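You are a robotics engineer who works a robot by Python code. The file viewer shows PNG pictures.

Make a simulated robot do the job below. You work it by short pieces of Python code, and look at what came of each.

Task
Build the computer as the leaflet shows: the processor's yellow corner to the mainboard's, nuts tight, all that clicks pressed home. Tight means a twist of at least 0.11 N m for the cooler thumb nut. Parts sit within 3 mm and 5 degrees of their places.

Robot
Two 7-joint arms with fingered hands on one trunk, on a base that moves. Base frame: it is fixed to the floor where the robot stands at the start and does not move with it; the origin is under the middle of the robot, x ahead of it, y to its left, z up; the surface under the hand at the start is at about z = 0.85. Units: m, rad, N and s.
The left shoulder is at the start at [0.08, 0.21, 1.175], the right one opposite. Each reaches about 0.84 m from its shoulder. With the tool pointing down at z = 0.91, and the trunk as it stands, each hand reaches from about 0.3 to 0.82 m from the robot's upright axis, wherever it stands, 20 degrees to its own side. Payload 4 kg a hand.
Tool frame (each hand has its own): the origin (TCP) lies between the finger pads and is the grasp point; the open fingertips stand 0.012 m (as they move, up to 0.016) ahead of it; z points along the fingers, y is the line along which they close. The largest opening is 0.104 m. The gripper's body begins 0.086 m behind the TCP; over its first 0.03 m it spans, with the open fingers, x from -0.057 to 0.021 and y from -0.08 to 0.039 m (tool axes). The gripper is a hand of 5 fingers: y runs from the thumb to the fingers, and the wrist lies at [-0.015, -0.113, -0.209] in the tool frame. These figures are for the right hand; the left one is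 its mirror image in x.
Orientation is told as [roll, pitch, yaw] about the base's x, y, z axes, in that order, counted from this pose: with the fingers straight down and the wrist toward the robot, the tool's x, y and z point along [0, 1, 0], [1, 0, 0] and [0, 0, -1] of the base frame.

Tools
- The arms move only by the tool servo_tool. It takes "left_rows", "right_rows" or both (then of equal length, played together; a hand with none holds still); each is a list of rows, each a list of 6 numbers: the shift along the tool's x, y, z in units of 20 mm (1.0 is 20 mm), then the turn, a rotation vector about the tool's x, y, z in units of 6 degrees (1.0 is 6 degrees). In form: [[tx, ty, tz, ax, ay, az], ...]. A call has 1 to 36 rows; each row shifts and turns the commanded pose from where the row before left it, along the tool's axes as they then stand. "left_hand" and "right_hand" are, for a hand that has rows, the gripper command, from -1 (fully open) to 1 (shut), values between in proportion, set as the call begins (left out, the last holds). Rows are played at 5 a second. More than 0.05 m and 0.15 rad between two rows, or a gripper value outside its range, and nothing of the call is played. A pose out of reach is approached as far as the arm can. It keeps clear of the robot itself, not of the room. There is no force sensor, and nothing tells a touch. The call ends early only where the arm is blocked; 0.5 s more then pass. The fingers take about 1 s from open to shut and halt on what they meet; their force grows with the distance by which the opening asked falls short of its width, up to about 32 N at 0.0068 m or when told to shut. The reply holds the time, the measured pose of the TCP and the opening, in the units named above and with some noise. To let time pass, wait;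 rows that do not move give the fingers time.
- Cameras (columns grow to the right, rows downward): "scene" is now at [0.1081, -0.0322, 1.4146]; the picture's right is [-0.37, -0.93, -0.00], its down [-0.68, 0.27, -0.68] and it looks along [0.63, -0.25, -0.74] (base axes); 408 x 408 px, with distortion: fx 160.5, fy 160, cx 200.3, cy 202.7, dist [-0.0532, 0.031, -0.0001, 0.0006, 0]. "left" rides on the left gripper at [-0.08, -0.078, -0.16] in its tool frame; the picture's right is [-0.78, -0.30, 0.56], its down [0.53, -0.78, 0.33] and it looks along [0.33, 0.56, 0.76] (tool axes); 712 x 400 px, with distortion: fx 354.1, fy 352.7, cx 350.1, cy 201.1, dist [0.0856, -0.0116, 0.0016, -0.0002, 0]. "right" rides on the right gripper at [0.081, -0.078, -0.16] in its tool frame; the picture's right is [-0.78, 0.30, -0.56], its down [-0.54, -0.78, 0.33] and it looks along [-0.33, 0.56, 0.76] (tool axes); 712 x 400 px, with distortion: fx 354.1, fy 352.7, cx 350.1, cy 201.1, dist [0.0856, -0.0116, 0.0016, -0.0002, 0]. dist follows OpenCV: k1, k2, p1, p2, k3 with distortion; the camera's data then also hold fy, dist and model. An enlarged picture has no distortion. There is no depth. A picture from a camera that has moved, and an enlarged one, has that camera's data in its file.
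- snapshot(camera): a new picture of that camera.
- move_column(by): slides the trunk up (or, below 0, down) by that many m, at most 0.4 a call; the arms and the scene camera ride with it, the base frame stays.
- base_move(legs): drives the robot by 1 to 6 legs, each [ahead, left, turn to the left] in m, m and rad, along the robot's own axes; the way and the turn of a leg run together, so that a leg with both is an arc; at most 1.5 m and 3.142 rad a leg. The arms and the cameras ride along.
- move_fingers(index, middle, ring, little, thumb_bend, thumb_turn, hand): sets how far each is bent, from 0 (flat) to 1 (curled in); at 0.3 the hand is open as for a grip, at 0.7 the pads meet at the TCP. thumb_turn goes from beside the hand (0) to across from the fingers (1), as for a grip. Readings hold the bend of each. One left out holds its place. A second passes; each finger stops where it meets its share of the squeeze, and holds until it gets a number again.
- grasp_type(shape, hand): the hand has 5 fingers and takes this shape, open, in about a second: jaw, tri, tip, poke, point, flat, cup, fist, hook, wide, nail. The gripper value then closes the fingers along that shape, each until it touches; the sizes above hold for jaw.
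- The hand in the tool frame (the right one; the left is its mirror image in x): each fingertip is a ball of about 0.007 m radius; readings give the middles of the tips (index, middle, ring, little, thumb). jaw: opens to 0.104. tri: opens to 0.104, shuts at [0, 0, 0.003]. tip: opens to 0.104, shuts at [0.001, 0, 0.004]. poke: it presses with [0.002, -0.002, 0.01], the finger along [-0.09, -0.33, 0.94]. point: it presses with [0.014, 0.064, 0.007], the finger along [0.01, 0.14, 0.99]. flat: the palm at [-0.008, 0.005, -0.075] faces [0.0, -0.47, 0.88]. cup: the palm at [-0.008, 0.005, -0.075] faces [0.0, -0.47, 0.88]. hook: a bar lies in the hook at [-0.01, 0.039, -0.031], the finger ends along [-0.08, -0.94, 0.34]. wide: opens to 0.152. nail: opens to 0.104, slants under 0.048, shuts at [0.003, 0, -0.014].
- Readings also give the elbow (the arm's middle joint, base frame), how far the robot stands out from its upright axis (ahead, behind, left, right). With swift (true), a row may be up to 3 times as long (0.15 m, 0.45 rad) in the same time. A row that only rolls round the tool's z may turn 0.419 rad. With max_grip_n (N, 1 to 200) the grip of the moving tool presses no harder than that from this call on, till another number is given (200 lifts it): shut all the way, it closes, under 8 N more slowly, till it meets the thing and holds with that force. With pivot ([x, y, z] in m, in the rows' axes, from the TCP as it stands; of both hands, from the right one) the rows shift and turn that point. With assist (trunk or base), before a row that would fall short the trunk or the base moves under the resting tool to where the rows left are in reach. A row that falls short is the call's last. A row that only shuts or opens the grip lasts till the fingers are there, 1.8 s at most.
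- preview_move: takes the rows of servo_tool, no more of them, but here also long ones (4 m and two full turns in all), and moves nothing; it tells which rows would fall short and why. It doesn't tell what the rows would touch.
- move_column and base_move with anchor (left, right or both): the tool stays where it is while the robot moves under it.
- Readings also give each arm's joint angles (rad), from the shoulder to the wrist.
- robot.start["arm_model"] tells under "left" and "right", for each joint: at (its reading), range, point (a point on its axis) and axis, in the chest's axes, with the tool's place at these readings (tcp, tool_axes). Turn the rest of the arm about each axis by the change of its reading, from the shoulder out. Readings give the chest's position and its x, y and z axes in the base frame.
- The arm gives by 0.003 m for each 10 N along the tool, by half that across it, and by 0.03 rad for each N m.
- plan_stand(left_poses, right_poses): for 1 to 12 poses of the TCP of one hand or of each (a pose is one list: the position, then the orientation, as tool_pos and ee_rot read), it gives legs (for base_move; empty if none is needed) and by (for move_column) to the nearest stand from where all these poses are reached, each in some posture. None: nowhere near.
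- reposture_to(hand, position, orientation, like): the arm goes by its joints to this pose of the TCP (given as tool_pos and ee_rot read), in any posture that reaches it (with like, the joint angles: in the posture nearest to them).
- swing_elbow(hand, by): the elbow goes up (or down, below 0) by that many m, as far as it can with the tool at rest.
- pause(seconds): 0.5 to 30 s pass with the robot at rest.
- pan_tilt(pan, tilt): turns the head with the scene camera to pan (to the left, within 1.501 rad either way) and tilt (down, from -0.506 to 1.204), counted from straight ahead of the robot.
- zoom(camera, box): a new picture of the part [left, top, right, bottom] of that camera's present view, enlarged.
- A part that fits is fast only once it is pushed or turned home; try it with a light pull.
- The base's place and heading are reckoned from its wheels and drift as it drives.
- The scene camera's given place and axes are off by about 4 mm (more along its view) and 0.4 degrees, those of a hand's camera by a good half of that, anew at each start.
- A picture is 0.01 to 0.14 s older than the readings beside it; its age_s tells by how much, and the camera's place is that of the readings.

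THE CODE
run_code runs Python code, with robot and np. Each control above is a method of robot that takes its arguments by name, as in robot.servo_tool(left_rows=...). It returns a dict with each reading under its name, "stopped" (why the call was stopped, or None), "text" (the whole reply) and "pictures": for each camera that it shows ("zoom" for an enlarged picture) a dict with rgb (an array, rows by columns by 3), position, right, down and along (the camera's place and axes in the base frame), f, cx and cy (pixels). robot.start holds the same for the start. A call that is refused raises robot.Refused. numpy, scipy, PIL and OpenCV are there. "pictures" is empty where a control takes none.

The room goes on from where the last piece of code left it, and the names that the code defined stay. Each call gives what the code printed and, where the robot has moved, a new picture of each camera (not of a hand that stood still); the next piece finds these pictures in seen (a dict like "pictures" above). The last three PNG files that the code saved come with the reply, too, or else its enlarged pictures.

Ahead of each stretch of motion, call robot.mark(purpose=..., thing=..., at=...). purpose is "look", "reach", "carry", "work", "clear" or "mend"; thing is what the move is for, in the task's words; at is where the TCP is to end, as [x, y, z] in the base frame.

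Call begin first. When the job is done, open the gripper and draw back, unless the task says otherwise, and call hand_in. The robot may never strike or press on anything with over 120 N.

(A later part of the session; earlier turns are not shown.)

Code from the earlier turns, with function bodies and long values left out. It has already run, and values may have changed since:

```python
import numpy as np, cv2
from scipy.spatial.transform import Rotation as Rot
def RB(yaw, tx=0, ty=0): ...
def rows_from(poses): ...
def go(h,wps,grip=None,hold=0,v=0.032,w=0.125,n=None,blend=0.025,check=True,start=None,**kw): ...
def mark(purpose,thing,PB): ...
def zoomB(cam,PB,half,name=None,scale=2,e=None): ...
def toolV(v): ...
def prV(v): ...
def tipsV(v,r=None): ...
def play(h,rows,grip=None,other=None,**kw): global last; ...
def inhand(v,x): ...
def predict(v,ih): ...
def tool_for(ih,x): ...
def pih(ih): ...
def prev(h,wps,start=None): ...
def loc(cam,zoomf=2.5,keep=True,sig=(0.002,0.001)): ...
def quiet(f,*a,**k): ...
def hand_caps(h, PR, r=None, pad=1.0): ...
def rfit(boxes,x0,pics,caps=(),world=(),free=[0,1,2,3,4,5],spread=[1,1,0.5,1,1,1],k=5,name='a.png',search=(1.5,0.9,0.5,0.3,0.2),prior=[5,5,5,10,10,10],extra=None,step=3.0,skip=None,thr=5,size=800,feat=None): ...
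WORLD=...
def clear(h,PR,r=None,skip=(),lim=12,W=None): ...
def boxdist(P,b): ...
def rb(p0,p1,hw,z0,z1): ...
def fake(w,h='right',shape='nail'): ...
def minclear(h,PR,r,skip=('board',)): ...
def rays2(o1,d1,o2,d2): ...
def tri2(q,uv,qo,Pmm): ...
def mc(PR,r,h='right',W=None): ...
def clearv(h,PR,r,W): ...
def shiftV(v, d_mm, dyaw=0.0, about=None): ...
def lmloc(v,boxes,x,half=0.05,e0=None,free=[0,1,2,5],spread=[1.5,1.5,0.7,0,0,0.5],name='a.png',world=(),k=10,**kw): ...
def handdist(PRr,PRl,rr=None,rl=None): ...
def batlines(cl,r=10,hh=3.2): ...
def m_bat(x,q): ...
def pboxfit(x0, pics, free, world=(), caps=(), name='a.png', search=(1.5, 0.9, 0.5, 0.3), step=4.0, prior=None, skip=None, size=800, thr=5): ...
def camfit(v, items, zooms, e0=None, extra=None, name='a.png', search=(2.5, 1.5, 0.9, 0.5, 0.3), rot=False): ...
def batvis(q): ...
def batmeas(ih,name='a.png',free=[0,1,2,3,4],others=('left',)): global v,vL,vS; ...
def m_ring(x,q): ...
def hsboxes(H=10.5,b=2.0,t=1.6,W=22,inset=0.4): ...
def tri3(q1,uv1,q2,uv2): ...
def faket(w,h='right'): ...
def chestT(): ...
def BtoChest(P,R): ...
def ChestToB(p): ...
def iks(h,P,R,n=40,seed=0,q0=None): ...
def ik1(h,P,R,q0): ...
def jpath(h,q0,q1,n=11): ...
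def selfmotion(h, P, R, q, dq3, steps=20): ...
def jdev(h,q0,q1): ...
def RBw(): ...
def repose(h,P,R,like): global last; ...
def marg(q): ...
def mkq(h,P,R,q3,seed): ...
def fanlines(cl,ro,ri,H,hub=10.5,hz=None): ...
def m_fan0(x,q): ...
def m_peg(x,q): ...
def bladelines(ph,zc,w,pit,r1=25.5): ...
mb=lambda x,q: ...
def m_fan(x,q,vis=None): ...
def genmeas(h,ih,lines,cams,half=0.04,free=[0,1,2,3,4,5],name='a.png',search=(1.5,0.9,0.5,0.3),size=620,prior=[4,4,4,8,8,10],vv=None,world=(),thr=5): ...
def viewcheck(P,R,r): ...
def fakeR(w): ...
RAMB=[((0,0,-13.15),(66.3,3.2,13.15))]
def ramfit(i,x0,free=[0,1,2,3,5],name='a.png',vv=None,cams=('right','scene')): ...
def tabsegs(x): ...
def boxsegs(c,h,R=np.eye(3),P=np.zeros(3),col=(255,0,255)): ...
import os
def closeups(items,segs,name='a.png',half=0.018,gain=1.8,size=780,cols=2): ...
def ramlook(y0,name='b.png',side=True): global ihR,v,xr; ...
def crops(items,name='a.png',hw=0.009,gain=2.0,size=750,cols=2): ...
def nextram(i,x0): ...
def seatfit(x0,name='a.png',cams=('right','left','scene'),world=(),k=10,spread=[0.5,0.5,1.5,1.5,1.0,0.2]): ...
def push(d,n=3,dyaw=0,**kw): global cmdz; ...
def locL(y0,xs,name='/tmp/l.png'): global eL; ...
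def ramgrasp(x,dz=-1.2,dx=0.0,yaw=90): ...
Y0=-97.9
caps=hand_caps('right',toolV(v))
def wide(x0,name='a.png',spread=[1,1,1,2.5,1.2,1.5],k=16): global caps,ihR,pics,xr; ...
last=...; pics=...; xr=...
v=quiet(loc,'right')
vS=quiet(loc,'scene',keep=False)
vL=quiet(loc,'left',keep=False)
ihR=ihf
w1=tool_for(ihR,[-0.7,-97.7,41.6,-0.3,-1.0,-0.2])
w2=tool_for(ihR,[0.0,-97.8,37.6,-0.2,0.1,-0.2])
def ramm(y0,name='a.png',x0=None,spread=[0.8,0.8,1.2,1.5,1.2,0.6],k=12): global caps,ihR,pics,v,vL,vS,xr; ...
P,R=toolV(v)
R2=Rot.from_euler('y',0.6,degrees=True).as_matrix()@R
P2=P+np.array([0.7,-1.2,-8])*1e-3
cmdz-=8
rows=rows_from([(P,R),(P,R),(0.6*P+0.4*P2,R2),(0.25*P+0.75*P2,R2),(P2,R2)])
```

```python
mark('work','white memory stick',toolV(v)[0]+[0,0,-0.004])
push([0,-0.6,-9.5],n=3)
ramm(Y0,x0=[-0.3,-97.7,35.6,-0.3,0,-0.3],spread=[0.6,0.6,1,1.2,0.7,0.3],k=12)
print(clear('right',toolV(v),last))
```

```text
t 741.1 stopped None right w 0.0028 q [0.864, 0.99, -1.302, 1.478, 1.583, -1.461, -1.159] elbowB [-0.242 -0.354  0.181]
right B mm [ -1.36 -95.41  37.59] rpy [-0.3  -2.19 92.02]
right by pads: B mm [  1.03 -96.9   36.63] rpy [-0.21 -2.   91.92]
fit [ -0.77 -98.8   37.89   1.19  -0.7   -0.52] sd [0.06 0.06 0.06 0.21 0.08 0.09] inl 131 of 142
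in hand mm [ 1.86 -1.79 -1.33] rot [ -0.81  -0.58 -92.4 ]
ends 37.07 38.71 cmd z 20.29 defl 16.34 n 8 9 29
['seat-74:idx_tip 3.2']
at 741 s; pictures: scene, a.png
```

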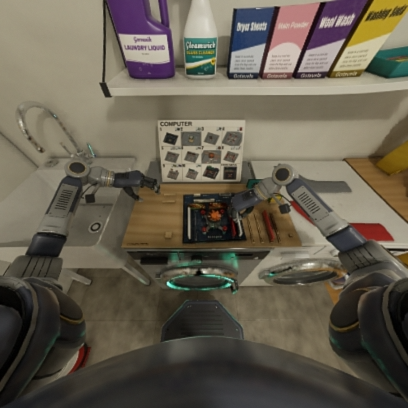

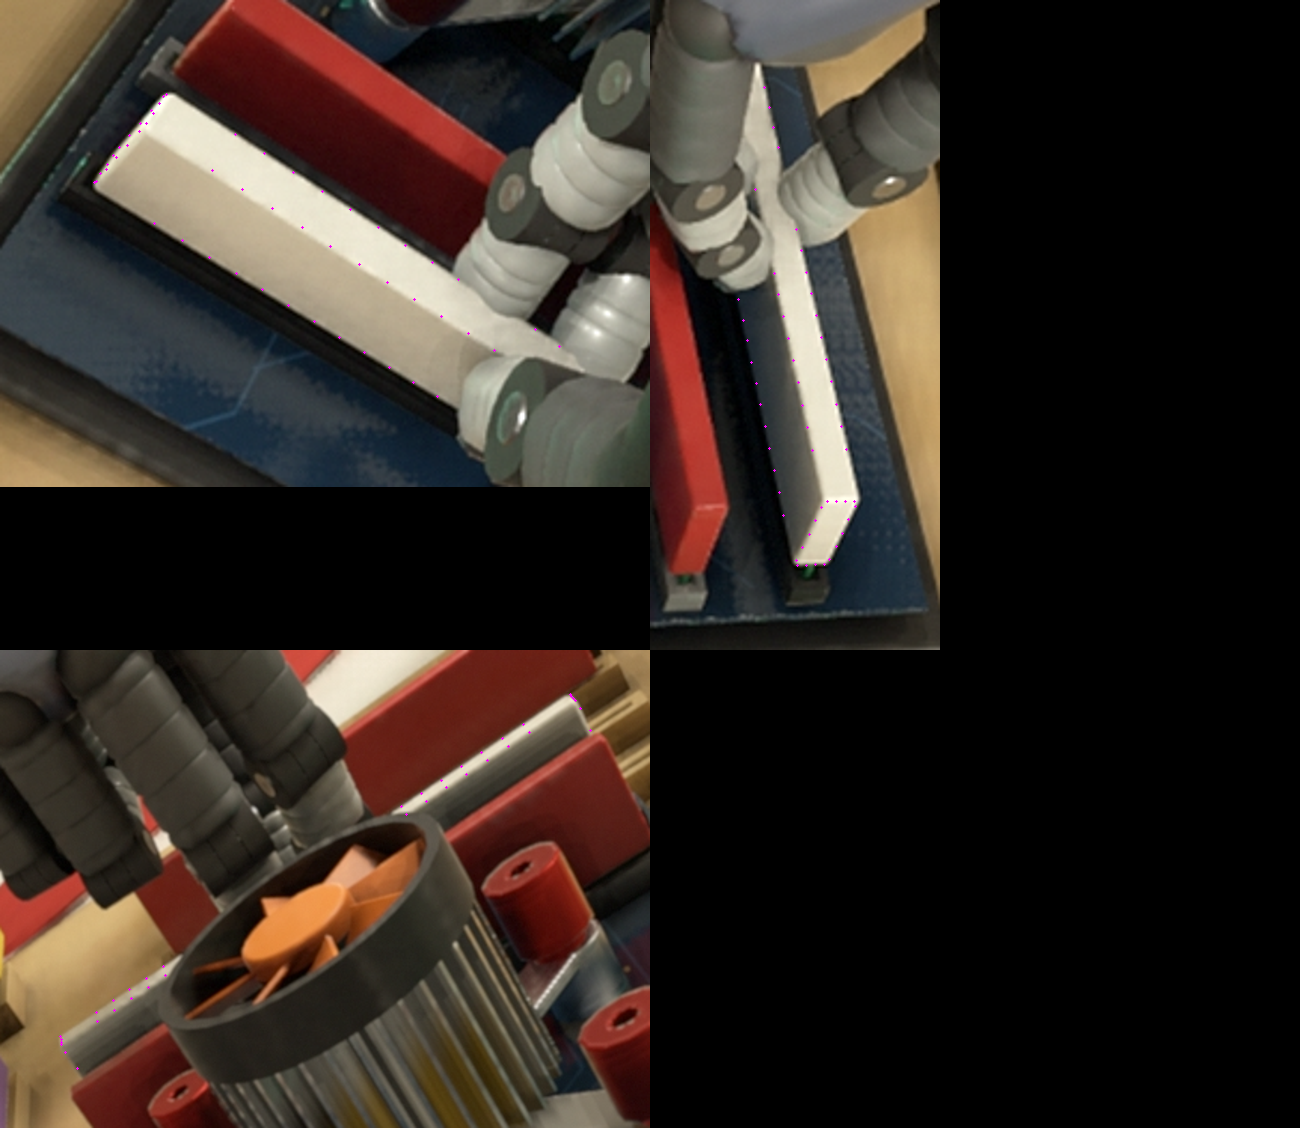

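```python
crops((('right',v,(0,-84,38)),('scene',vS,(0,-86,38)),('left',vL,(5,-84,42))),hw=0.028,gain=1.8,name='a.png')
xs=seatfit([-0.4,-74,35.5,0.3,0.1,-0.26],name='b.png',world=[(xr[:3]-[0,0,13],np.array([66,3.2,13]))],spread=[0.5,0.8,0.5,1.5,0.4,0.2])
print(last['right_fingertips']); print(np.round(tipsV(v)*1e3,1))
```

```text
fit [ -0.27 -74.25  35.72   1.03  -0.06  -0.07] sd [0.05 0.07 0.05 0.19 0.07 0.07] inl 133 of 158
ends 35.65291134684056 35.79652209705959
[[0.0104, 0.0053, 0.0028], [-0.0088, 0.0048, 0.0015], [-0.0255, -0.0045, -0.0647], [-0.0368, -0.0057, -0.0706], [0.0009, -0.0088, 0.0031]]
[[  -9530.7  -91858.7   33976.9]
 [   9671.9  -91764.4   35330.3]
 [  26503.5 -102813.1  101227.5]
 [  37822.1 -103841.9  107124.2]
 [    435.6 -105615.5   33220.9]]
at 741 s; pictures: a.png, b.png
```

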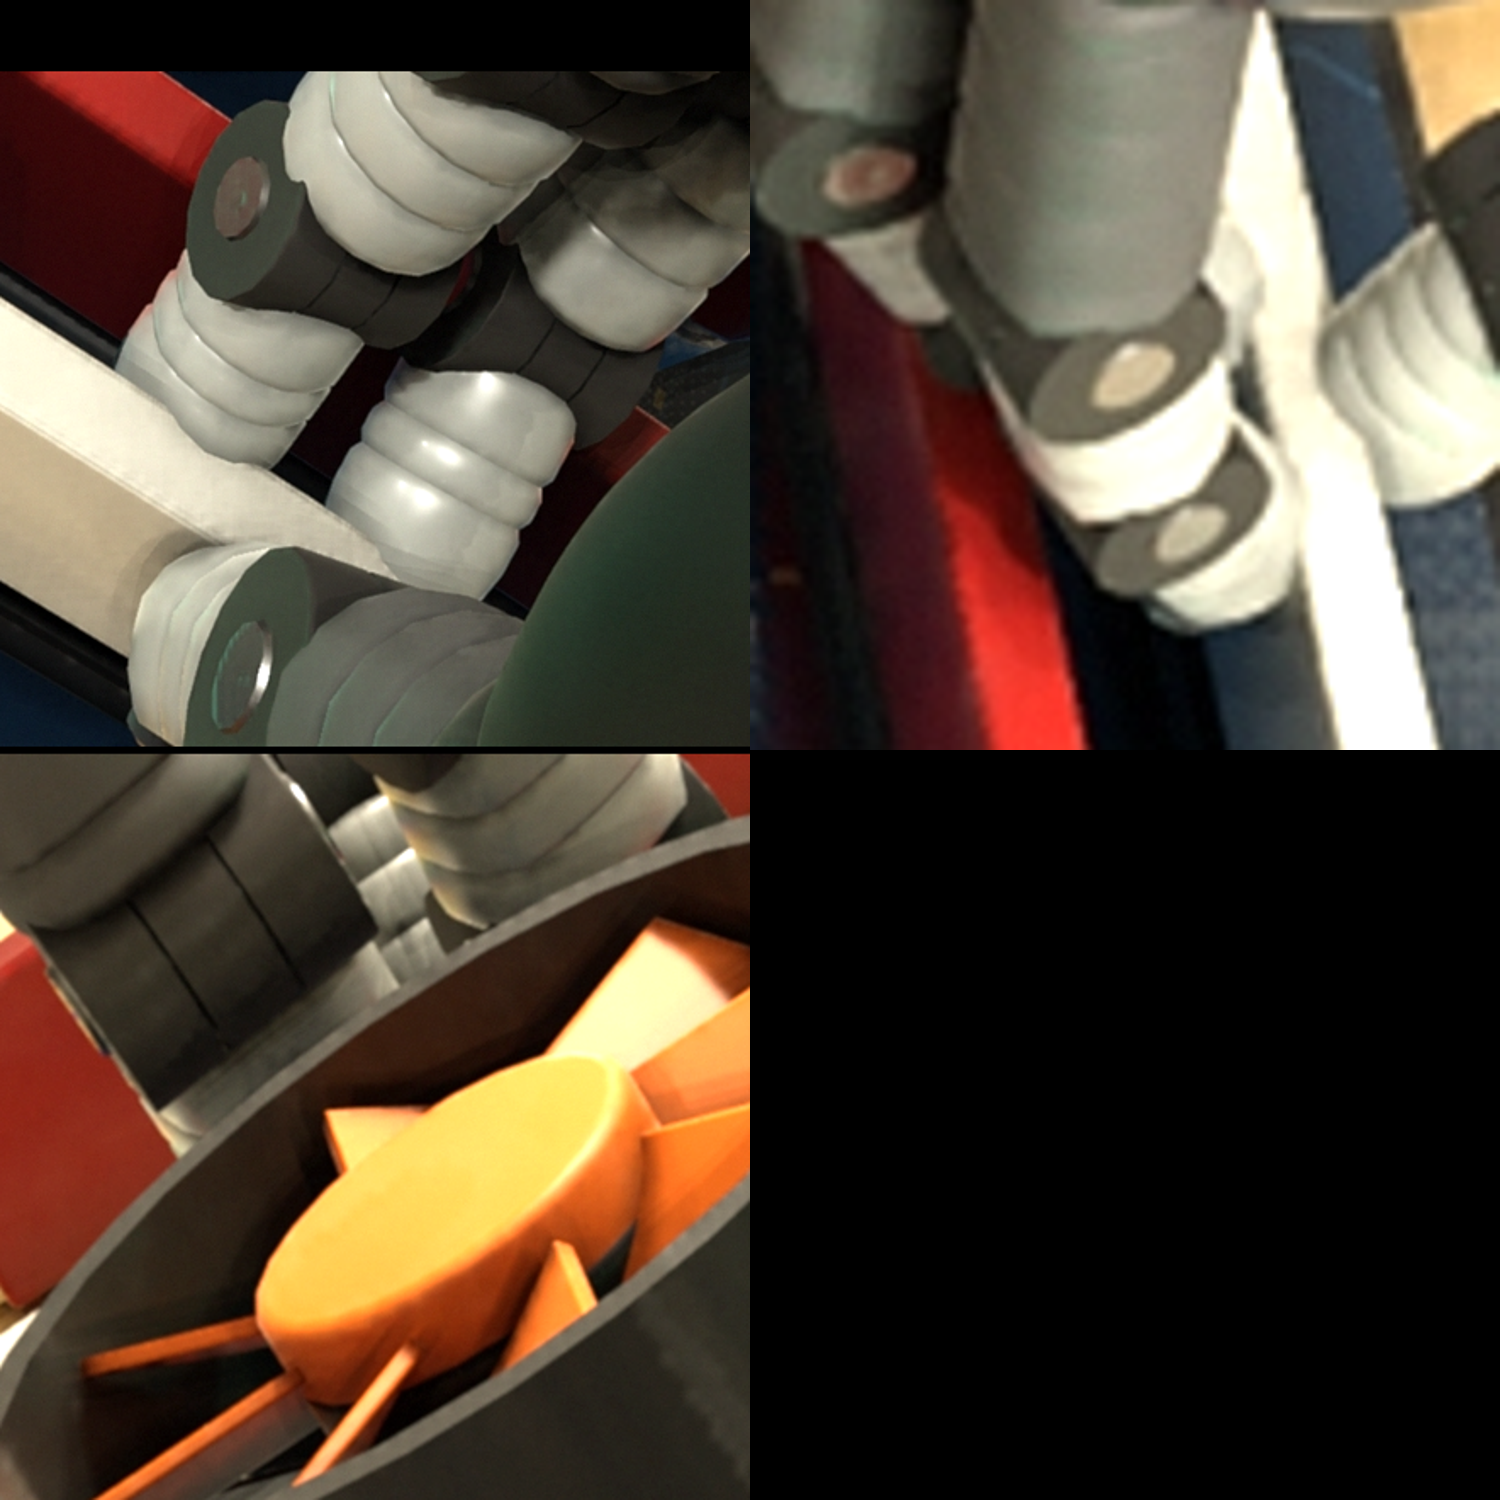

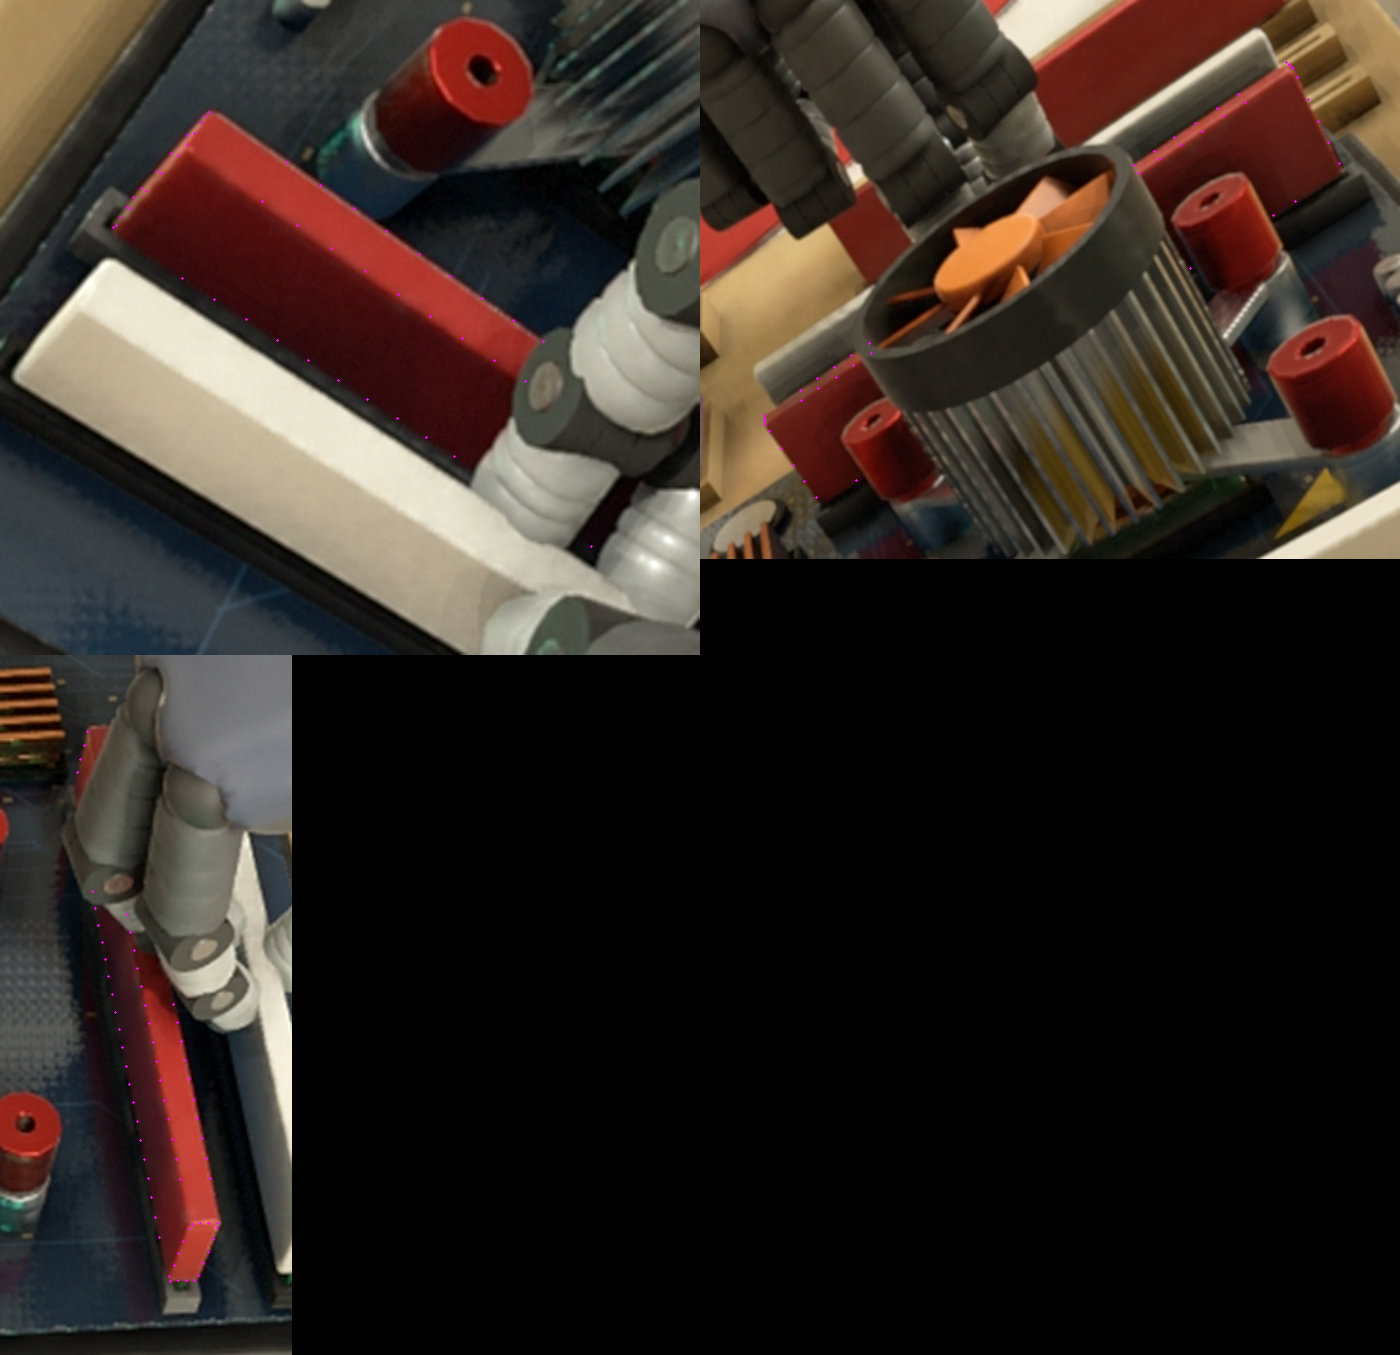

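```python
P,R=toolV(v); R2=Rot.from_euler('x',12,degrees=True).as_matrix()@R; P2=P+np.array([-0.3,0.6,0])*1e-3
print(prev('right',[(P2,R2)],(P,R)))
mark('work','white memory stick',P+[0,0,-0.003])
go('right',[(P2,R2)],start=(P,R),n=4)
print(last['right_fingertips'])
ramm(Y0,x0=[-0.3,-97.9,35.8,0,0,-0.3],spread=[0.6,0.8,1.2,1.5,0.7,0.3],k=14)
```

```text
every row is in reach
t 742.3 stopped None right w 0.0032 q [0.92, 0.916, -1.264, 1.393, 1.716, -1.473, -1.325] elbowB [-0.263 -0.348  0.161]
right B mm [ -0.5  -98.89  34.15] rpy [ -0.3  -13.27  92.01]
[[0.0115, 0.0087, 0.0028], [-0.0094, 0.0068, 0.0034], [-0.0255, -0.0045, -0.0647], [-0.0368, -0.0057, -0.0706], [0.0017, -0.008, 0.0028]]
right by pads: B mm [   1.7  -100.79   33.35] rpy [ -0.3  -13.27  92.01]
fit [  -0.22 -100.28   35.7     4.71    0.1    -0.29] sd [0.06 0.13 0.08 0.25 0.09 0.16] inl 80 of 84
fit [  -0.75 -101.57   35.7     4.71    0.1    -0.29] sd [0.07 0.07] inl 43 of 52
right by pads: B mm [  2.22 -99.5   33.35] rpy [ -0.3  -13.27  92.01]
in hand mm [ 2.46 -0.13 -2.45] rot [ -8.57  -0.13 -92.26]
ends 35.81 35.58 cmd z 20.29 defl 13.06 n 0 11 30
at 742 s; pictures: scene, right, a.png
```

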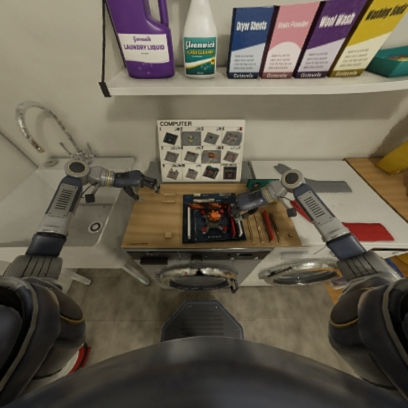

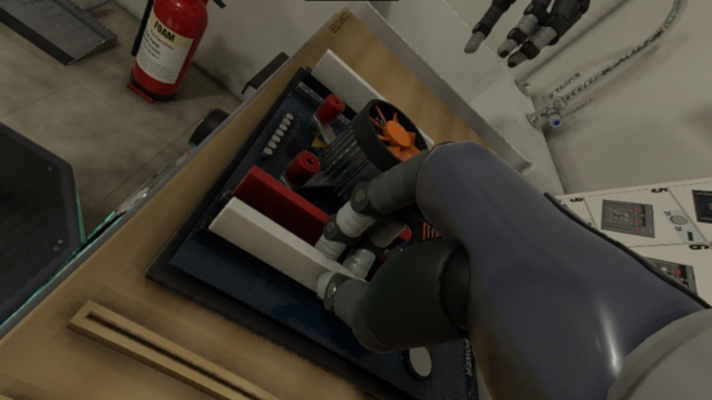

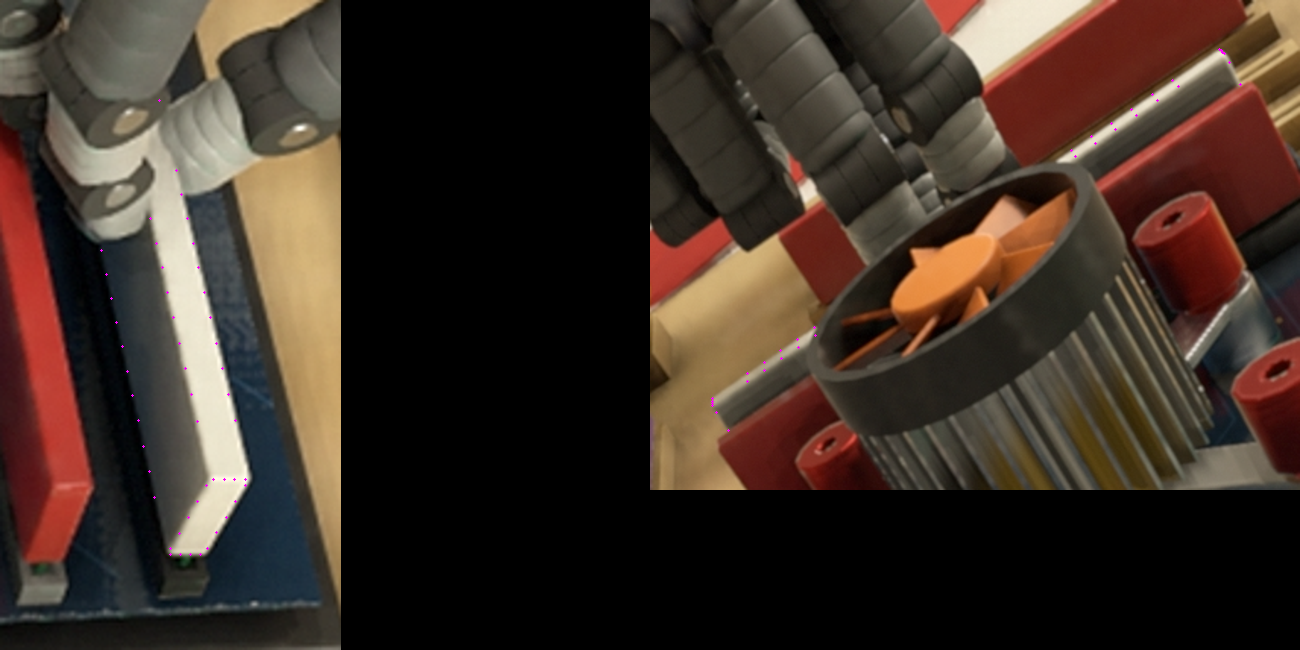

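```python
mark('work','white memory stick',toolV(v)[0]+[0,0.002,0])
push([-0.4,2.4,-1.5],n=2)
ramm(Y0,x0=[-0.3,-98.3,35.6,0.5,0,-0.3],spread=[0.6,0.8,0.7,1.5,0.5,0.3],k=14)
```

```text
t 742.9 stopped None right w 0.0057 q [0.92, 0.911, -1.265, 1.398, 1.712, -1.471, -1.328] elbowB [-0.264 -0.348  0.161]
right B mm [ -3.27 -96.65  31.45] rpy [ -0.53 -13.26  92.31]
right by pads: B mm [ -1.07 -98.55  30.65] rpy [ -0.53 -13.26  92.31]
fit [ -0.37 -97.51  35.78  -0.26  -0.02  -0.19] sd [0.07 0.11 0.09 0.21 0.1  0.13] inl 85 of 84
fit [ -1.74 -99.08  35.78  -0.26  -0.02  -0.19] sd [0.06 0.05] inl 44 of 57
right by pads: B mm [  0.31 -96.98  30.65] rpy [ -0.53 -13.26  92.31]
in hand mm [ 0.65  0.69 -5.11] rot [-13.53  -0.06 -92.43]
ends 35.75 35.80 cmd z 18.79 defl 11.87 n 0 10 32
at 743 s; pictures: scene, a.png
```

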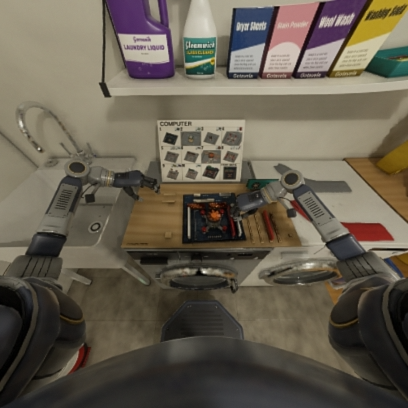

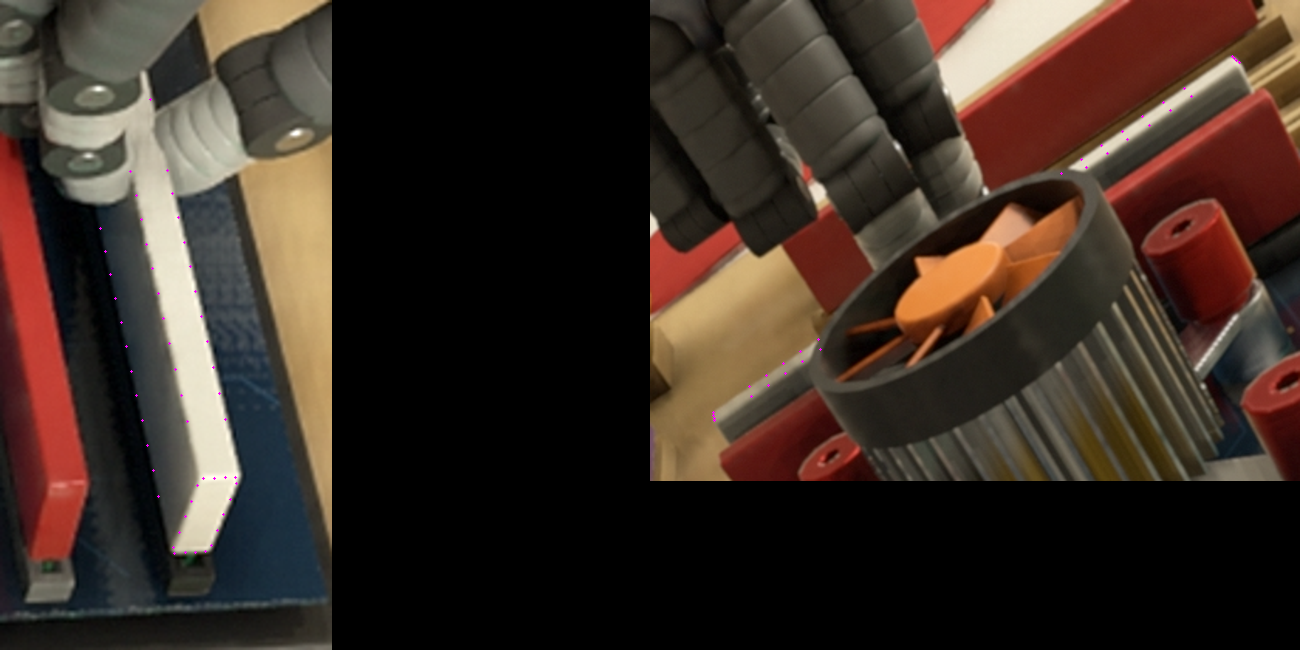

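```python
print(last['right_fingertips'])
mark('work','white memory stick',toolV(v)[0]+[0,0,0.002])
push([0,-0.4,16.5],n=4)
print(last['right_fingertips'])
ramm(Y0,x0=[-0.3,-97.8,35.7,0,0,-0.3],spread=[0.6,0.8,0.7,1.5,0.5,0.3],k=14)
xs=seatfit([-0.4,-74,35.5,0.3,0.1,-0.26],name='b.png',cams=('left','scene'),world=[(xr[:3]-[0,0,13],np.array([66,3.2,13]))],spread=[0.5,0.8,0.5,1.5,0.4,0.2])
```

```text
[[0.0019, 0.0091, 0.0032], [-0.0093, 0.0085, 0.0023], [-0.0255, -0.0045, -0.0647], [-0.0368, -0.0057, -0.0706], [0.0001, -0.0065, 0.0011]]
t 743.8 stopped None right w 0.005 q [0.915, 0.918, -1.262, 1.412, 1.703, -1.484, -1.304] elbowB [-0.262 -0.349  0.161]
right B mm [ -2.2  -97.03  33.97] rpy [  0.1  -12.49  92.3 ]
[[0.0019, 0.0091, 0.0032], [-0.0093, 0.0085, 0.0023], [-0.0255, -0.0045, -0.0647], [-0.0368, -0.0057, -0.0706], [0.0004, -0.0072, 0.001]]
right by pads: B mm [  1.98 -99.78  32.96] rpy [  0.1  -12.64  92.32]
fit [ -0.23 -96.52  35.75  -1.98   0.12  -0.29] sd [0.07 0.1  0.07 0.2  0.09 0.13] inl 85 of 85
fit [ -4.44 -99.31  35.75  -1.98   0.12  -0.29] sd [0.08 0.06] inl 52 of 58
right by pads: B mm [  6.18 -96.99  32.96] rpy [  0.1  -12.64  92.32]
in hand mm [ 6.4   1.32 -2.55] rot [-14.59  -0.56 -92.57]
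ends 35.89 35.61 cmd z 35.29 defl -2.33 n 4 11 30
fit [ -0.33 -71.69  35.88  -3.74  -0.05  -0.12] sd [0.06 0.06 0.06 0.18 0.06 0.06] inl 119 of 127
ends 35.825007321975974 35.94016485548731
at 744 s; pictures: scene, a.png, b.png
```

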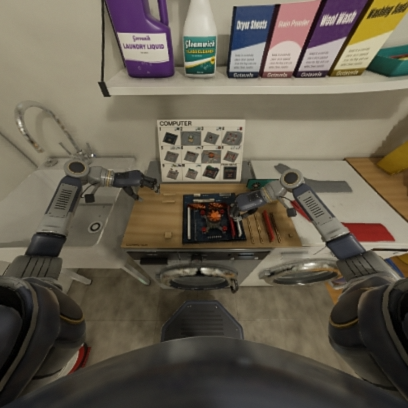

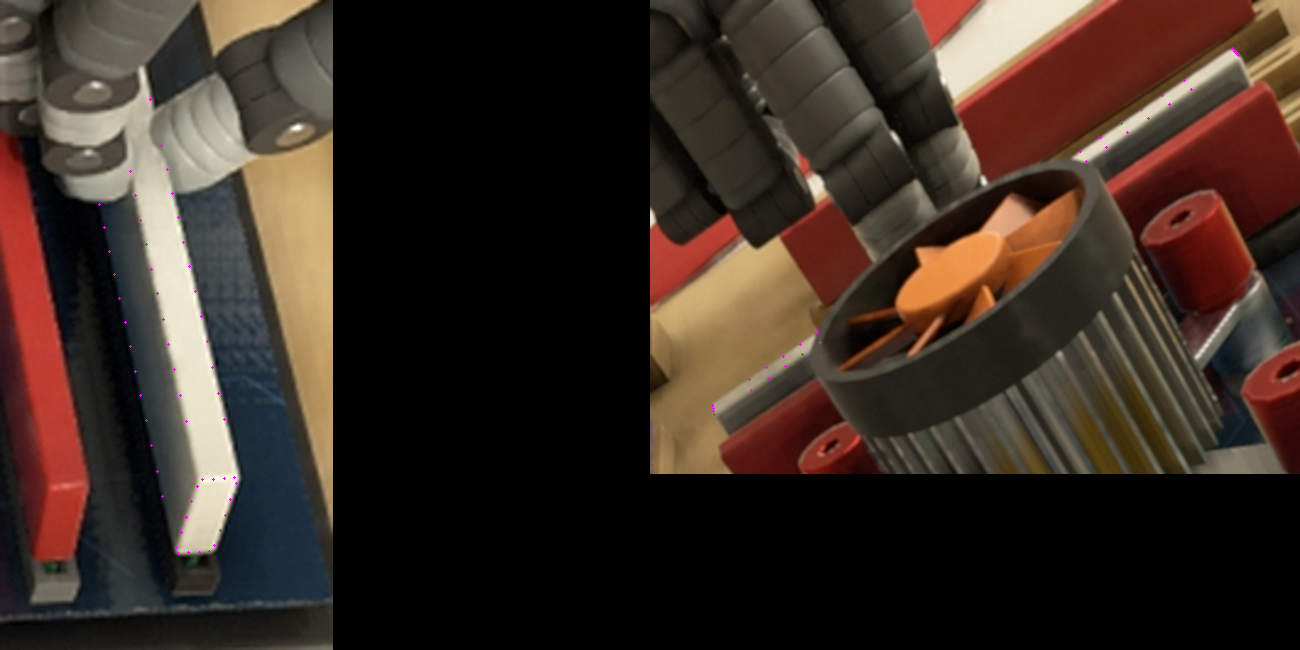

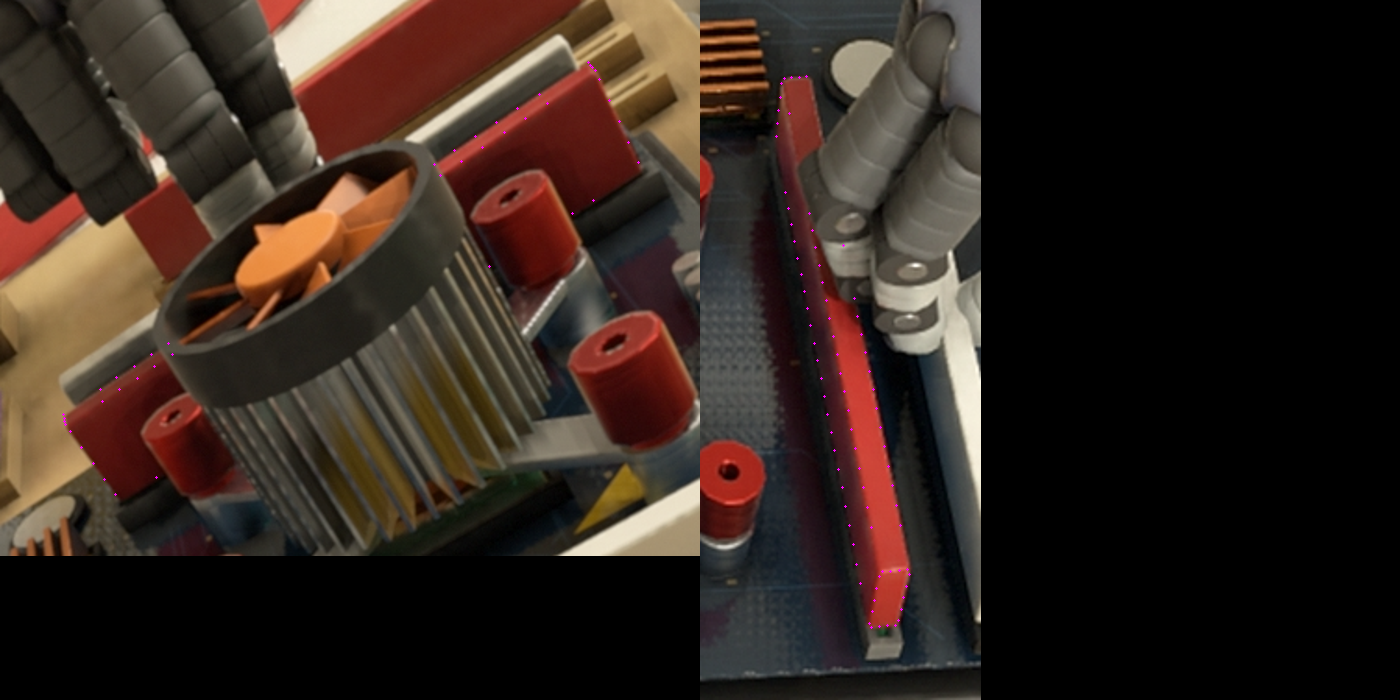

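```python
print(last['right_bend'])
mark('clear','white memory stick',toolV(v)[0]+[0,0,0.02])
push([0,-0.8,-2],n=1)
last=robot.move_fingers(thumb_bend=0.61,hand='right'); print(last['right_bend'],last['right_fingertips'],last['right_gripper_width'])
ramm(Y0,x0=[-0.3,-97.8,35.7,0,0,-0.3],spread=[0.6,1.2,0.7,2,0.5,0.3],k=14)
xs=seatfit([-0.4,-72.5,35.7,-2.5,0.1,-0.2],name='b.png',cams=('left','scene'),world=[(xr[:3]-[0,0,13],np.array([66,3.2,13]))],spread=[0.5,1,0.5,1.5,0.4,0.2])
```

```text
[0.69, 0.7, 1.0, 1.0, 0.68, 1.0]
t 744.2 stopped None right w 0.005 q [0.916, 0.916, -1.262, 1.41, 1.703, -1.484, -1.306] elbowB [-0.262 -0.349  0.161]
right B mm [ -2.16 -97.06  33.81] rpy [  0.04 -12.52  92.32]
[0.7, 0.7, 1.0, 1.0, 0.61, 1.0] [[0.0024, 0.0078, 0.0023], [-0.0086, 0.0073, 0.0035], [-0.0255, -0.0045, -0.0647], [-0.0357, -0.0054, -0.0698], [-0.0008, -0.0158, 0.0019]] 0.0094
right by pads: B mm [  0.85 -95.5   34.43] rpy [  0.09 -12.98  92.26]
fit [ -0.39 -98.43  35.61   1.04   0.02  -0.26] sd [0.08 0.09 0.09 0.21 0.1  0.13] inl 89 of 90
fit [  0.49 -97.58  35.61   1.04   0.02  -0.26] sd [0.06 0.06] inl 44 of 59
right by pads: B mm [ -0.03 -96.35  34.43] rpy [  0.09 -12.98  92.26]
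in hand mm [ 0.45 -1.75 -1.62] rot [-11.92  -0.64 -92.45]
ends 35.64 35.59 cmd z 33.29 defl 1.14 n 0 10 29
fit [ -0.27 -71.27  35.8   -4.6   -0.05  -0.05] sd [0.06 0.06 0.06 0.17 0.07 0.06] inl 118 of 130
ends 35.74658523958277 35.86030556261461
at 745 s; pictures: scene, right, a.png, b.png
```

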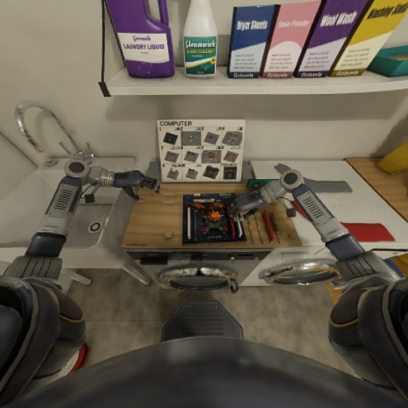

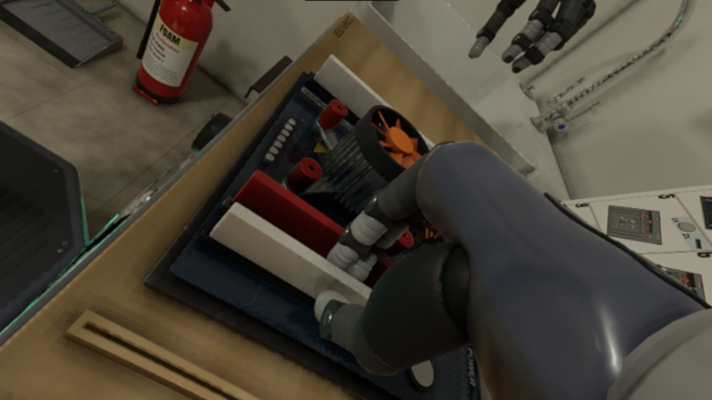

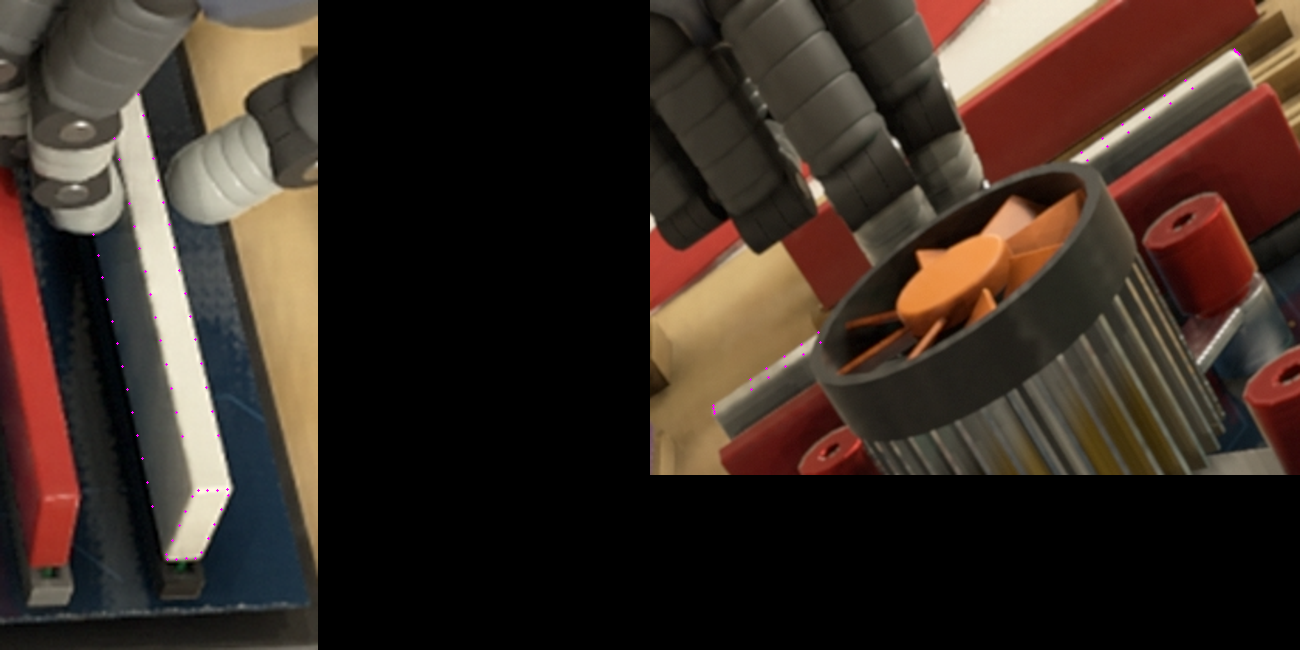

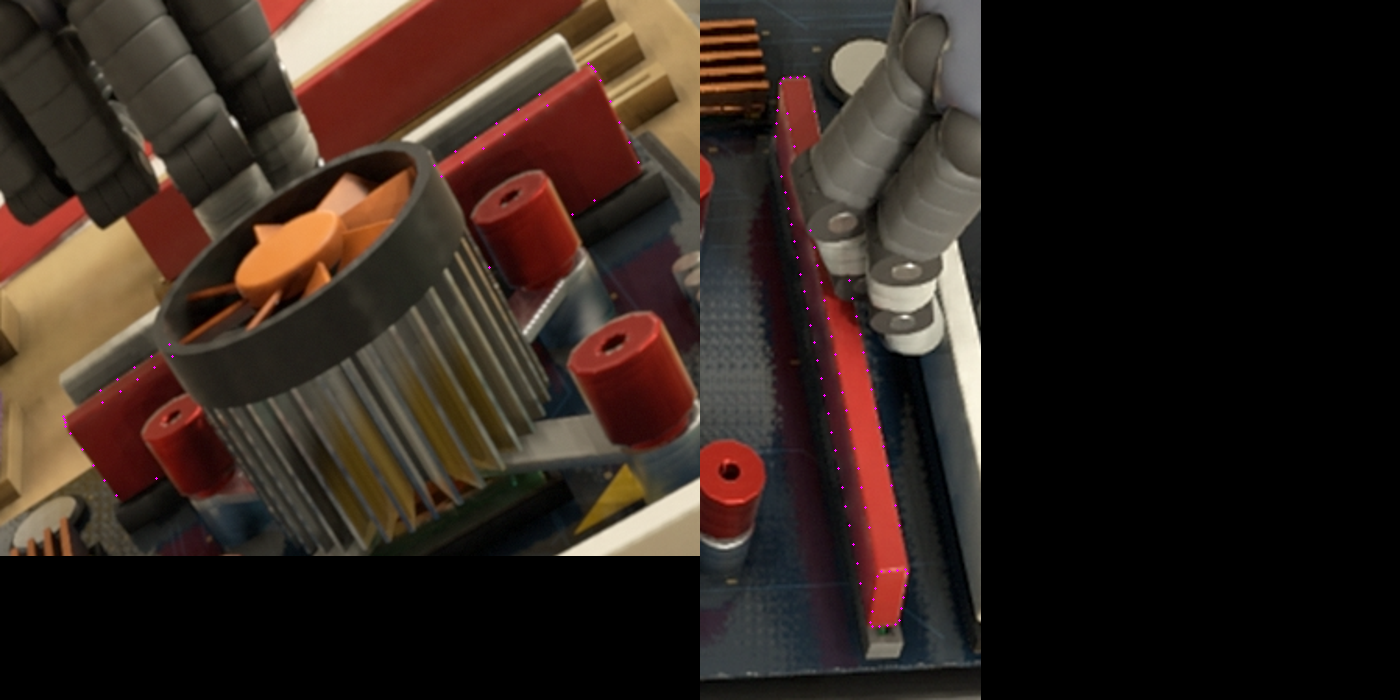

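```python
P,R=toolV(v); R2=RB(91,0,-6); P2=P+np.array([0,0.5,16])*1e-3
mark('clear','white memory stick',P2)
go('right',[(P+[0,0,0.008],R),(P2,R2)],start=(P,R),n=3,blend=0.004)
v=quiet(loc,'right'); prV(v); vS=quiet(loc,'scene',keep=False); vL=quiet(loc,'left',keep=False); print(v['n'],vS['n'],vL['n'])
cs=('right','left','scene') if v['n']>=5 else ('left','scene')
xw2=seatfit([-0.4,-98.2,35.6,0.5,0,-0.2],name='a.png',cams=cs,spread=[0.5,1,0.5,1.5,0.4,0.2])
xs=seatfit([-0.4,-72.5,35.7,-2.5,0.1,-0.2],name='b.png',cams=cs,world=[(xw2[:3]-[0,0,13],np.array([66,3.2,13]))],spread=[0.5,1,0.5,1.5,0.4,0.2],k=14)
```

```text
t 746.3 stopped None right w 0.0121 q [0.927, 1.002, -1.33, 1.623, 1.515, -1.405, -1.096] elbowB [-0.255 -0.365  0.179]
right B mm [ -3.26 -96.29  49.04] rpy [-5.88  0.24 90.69]
right by pads: B mm [  0.07 -96.89  48.96] rpy [-5.68 -0.16 90.9 ]
8 31 10
fit [ -0.31 -98.39  35.42   0.86  -0.11  -0.11] sd [0.05 0.06 0.06 0.16 0.08 0.08] inl 138 of 156
ends 35.28898637560067 35.55314031145089
fit [ -0.28 -71.38  35.6   -4.32  -0.11  -0.12] sd [0.04 0.07 0.05 0.17 0.06 0.07] inl 161 of 183
ends 35.474591851668926 35.72819428403543
at 746 s; pictures: scene, right, a.png, b.png
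```

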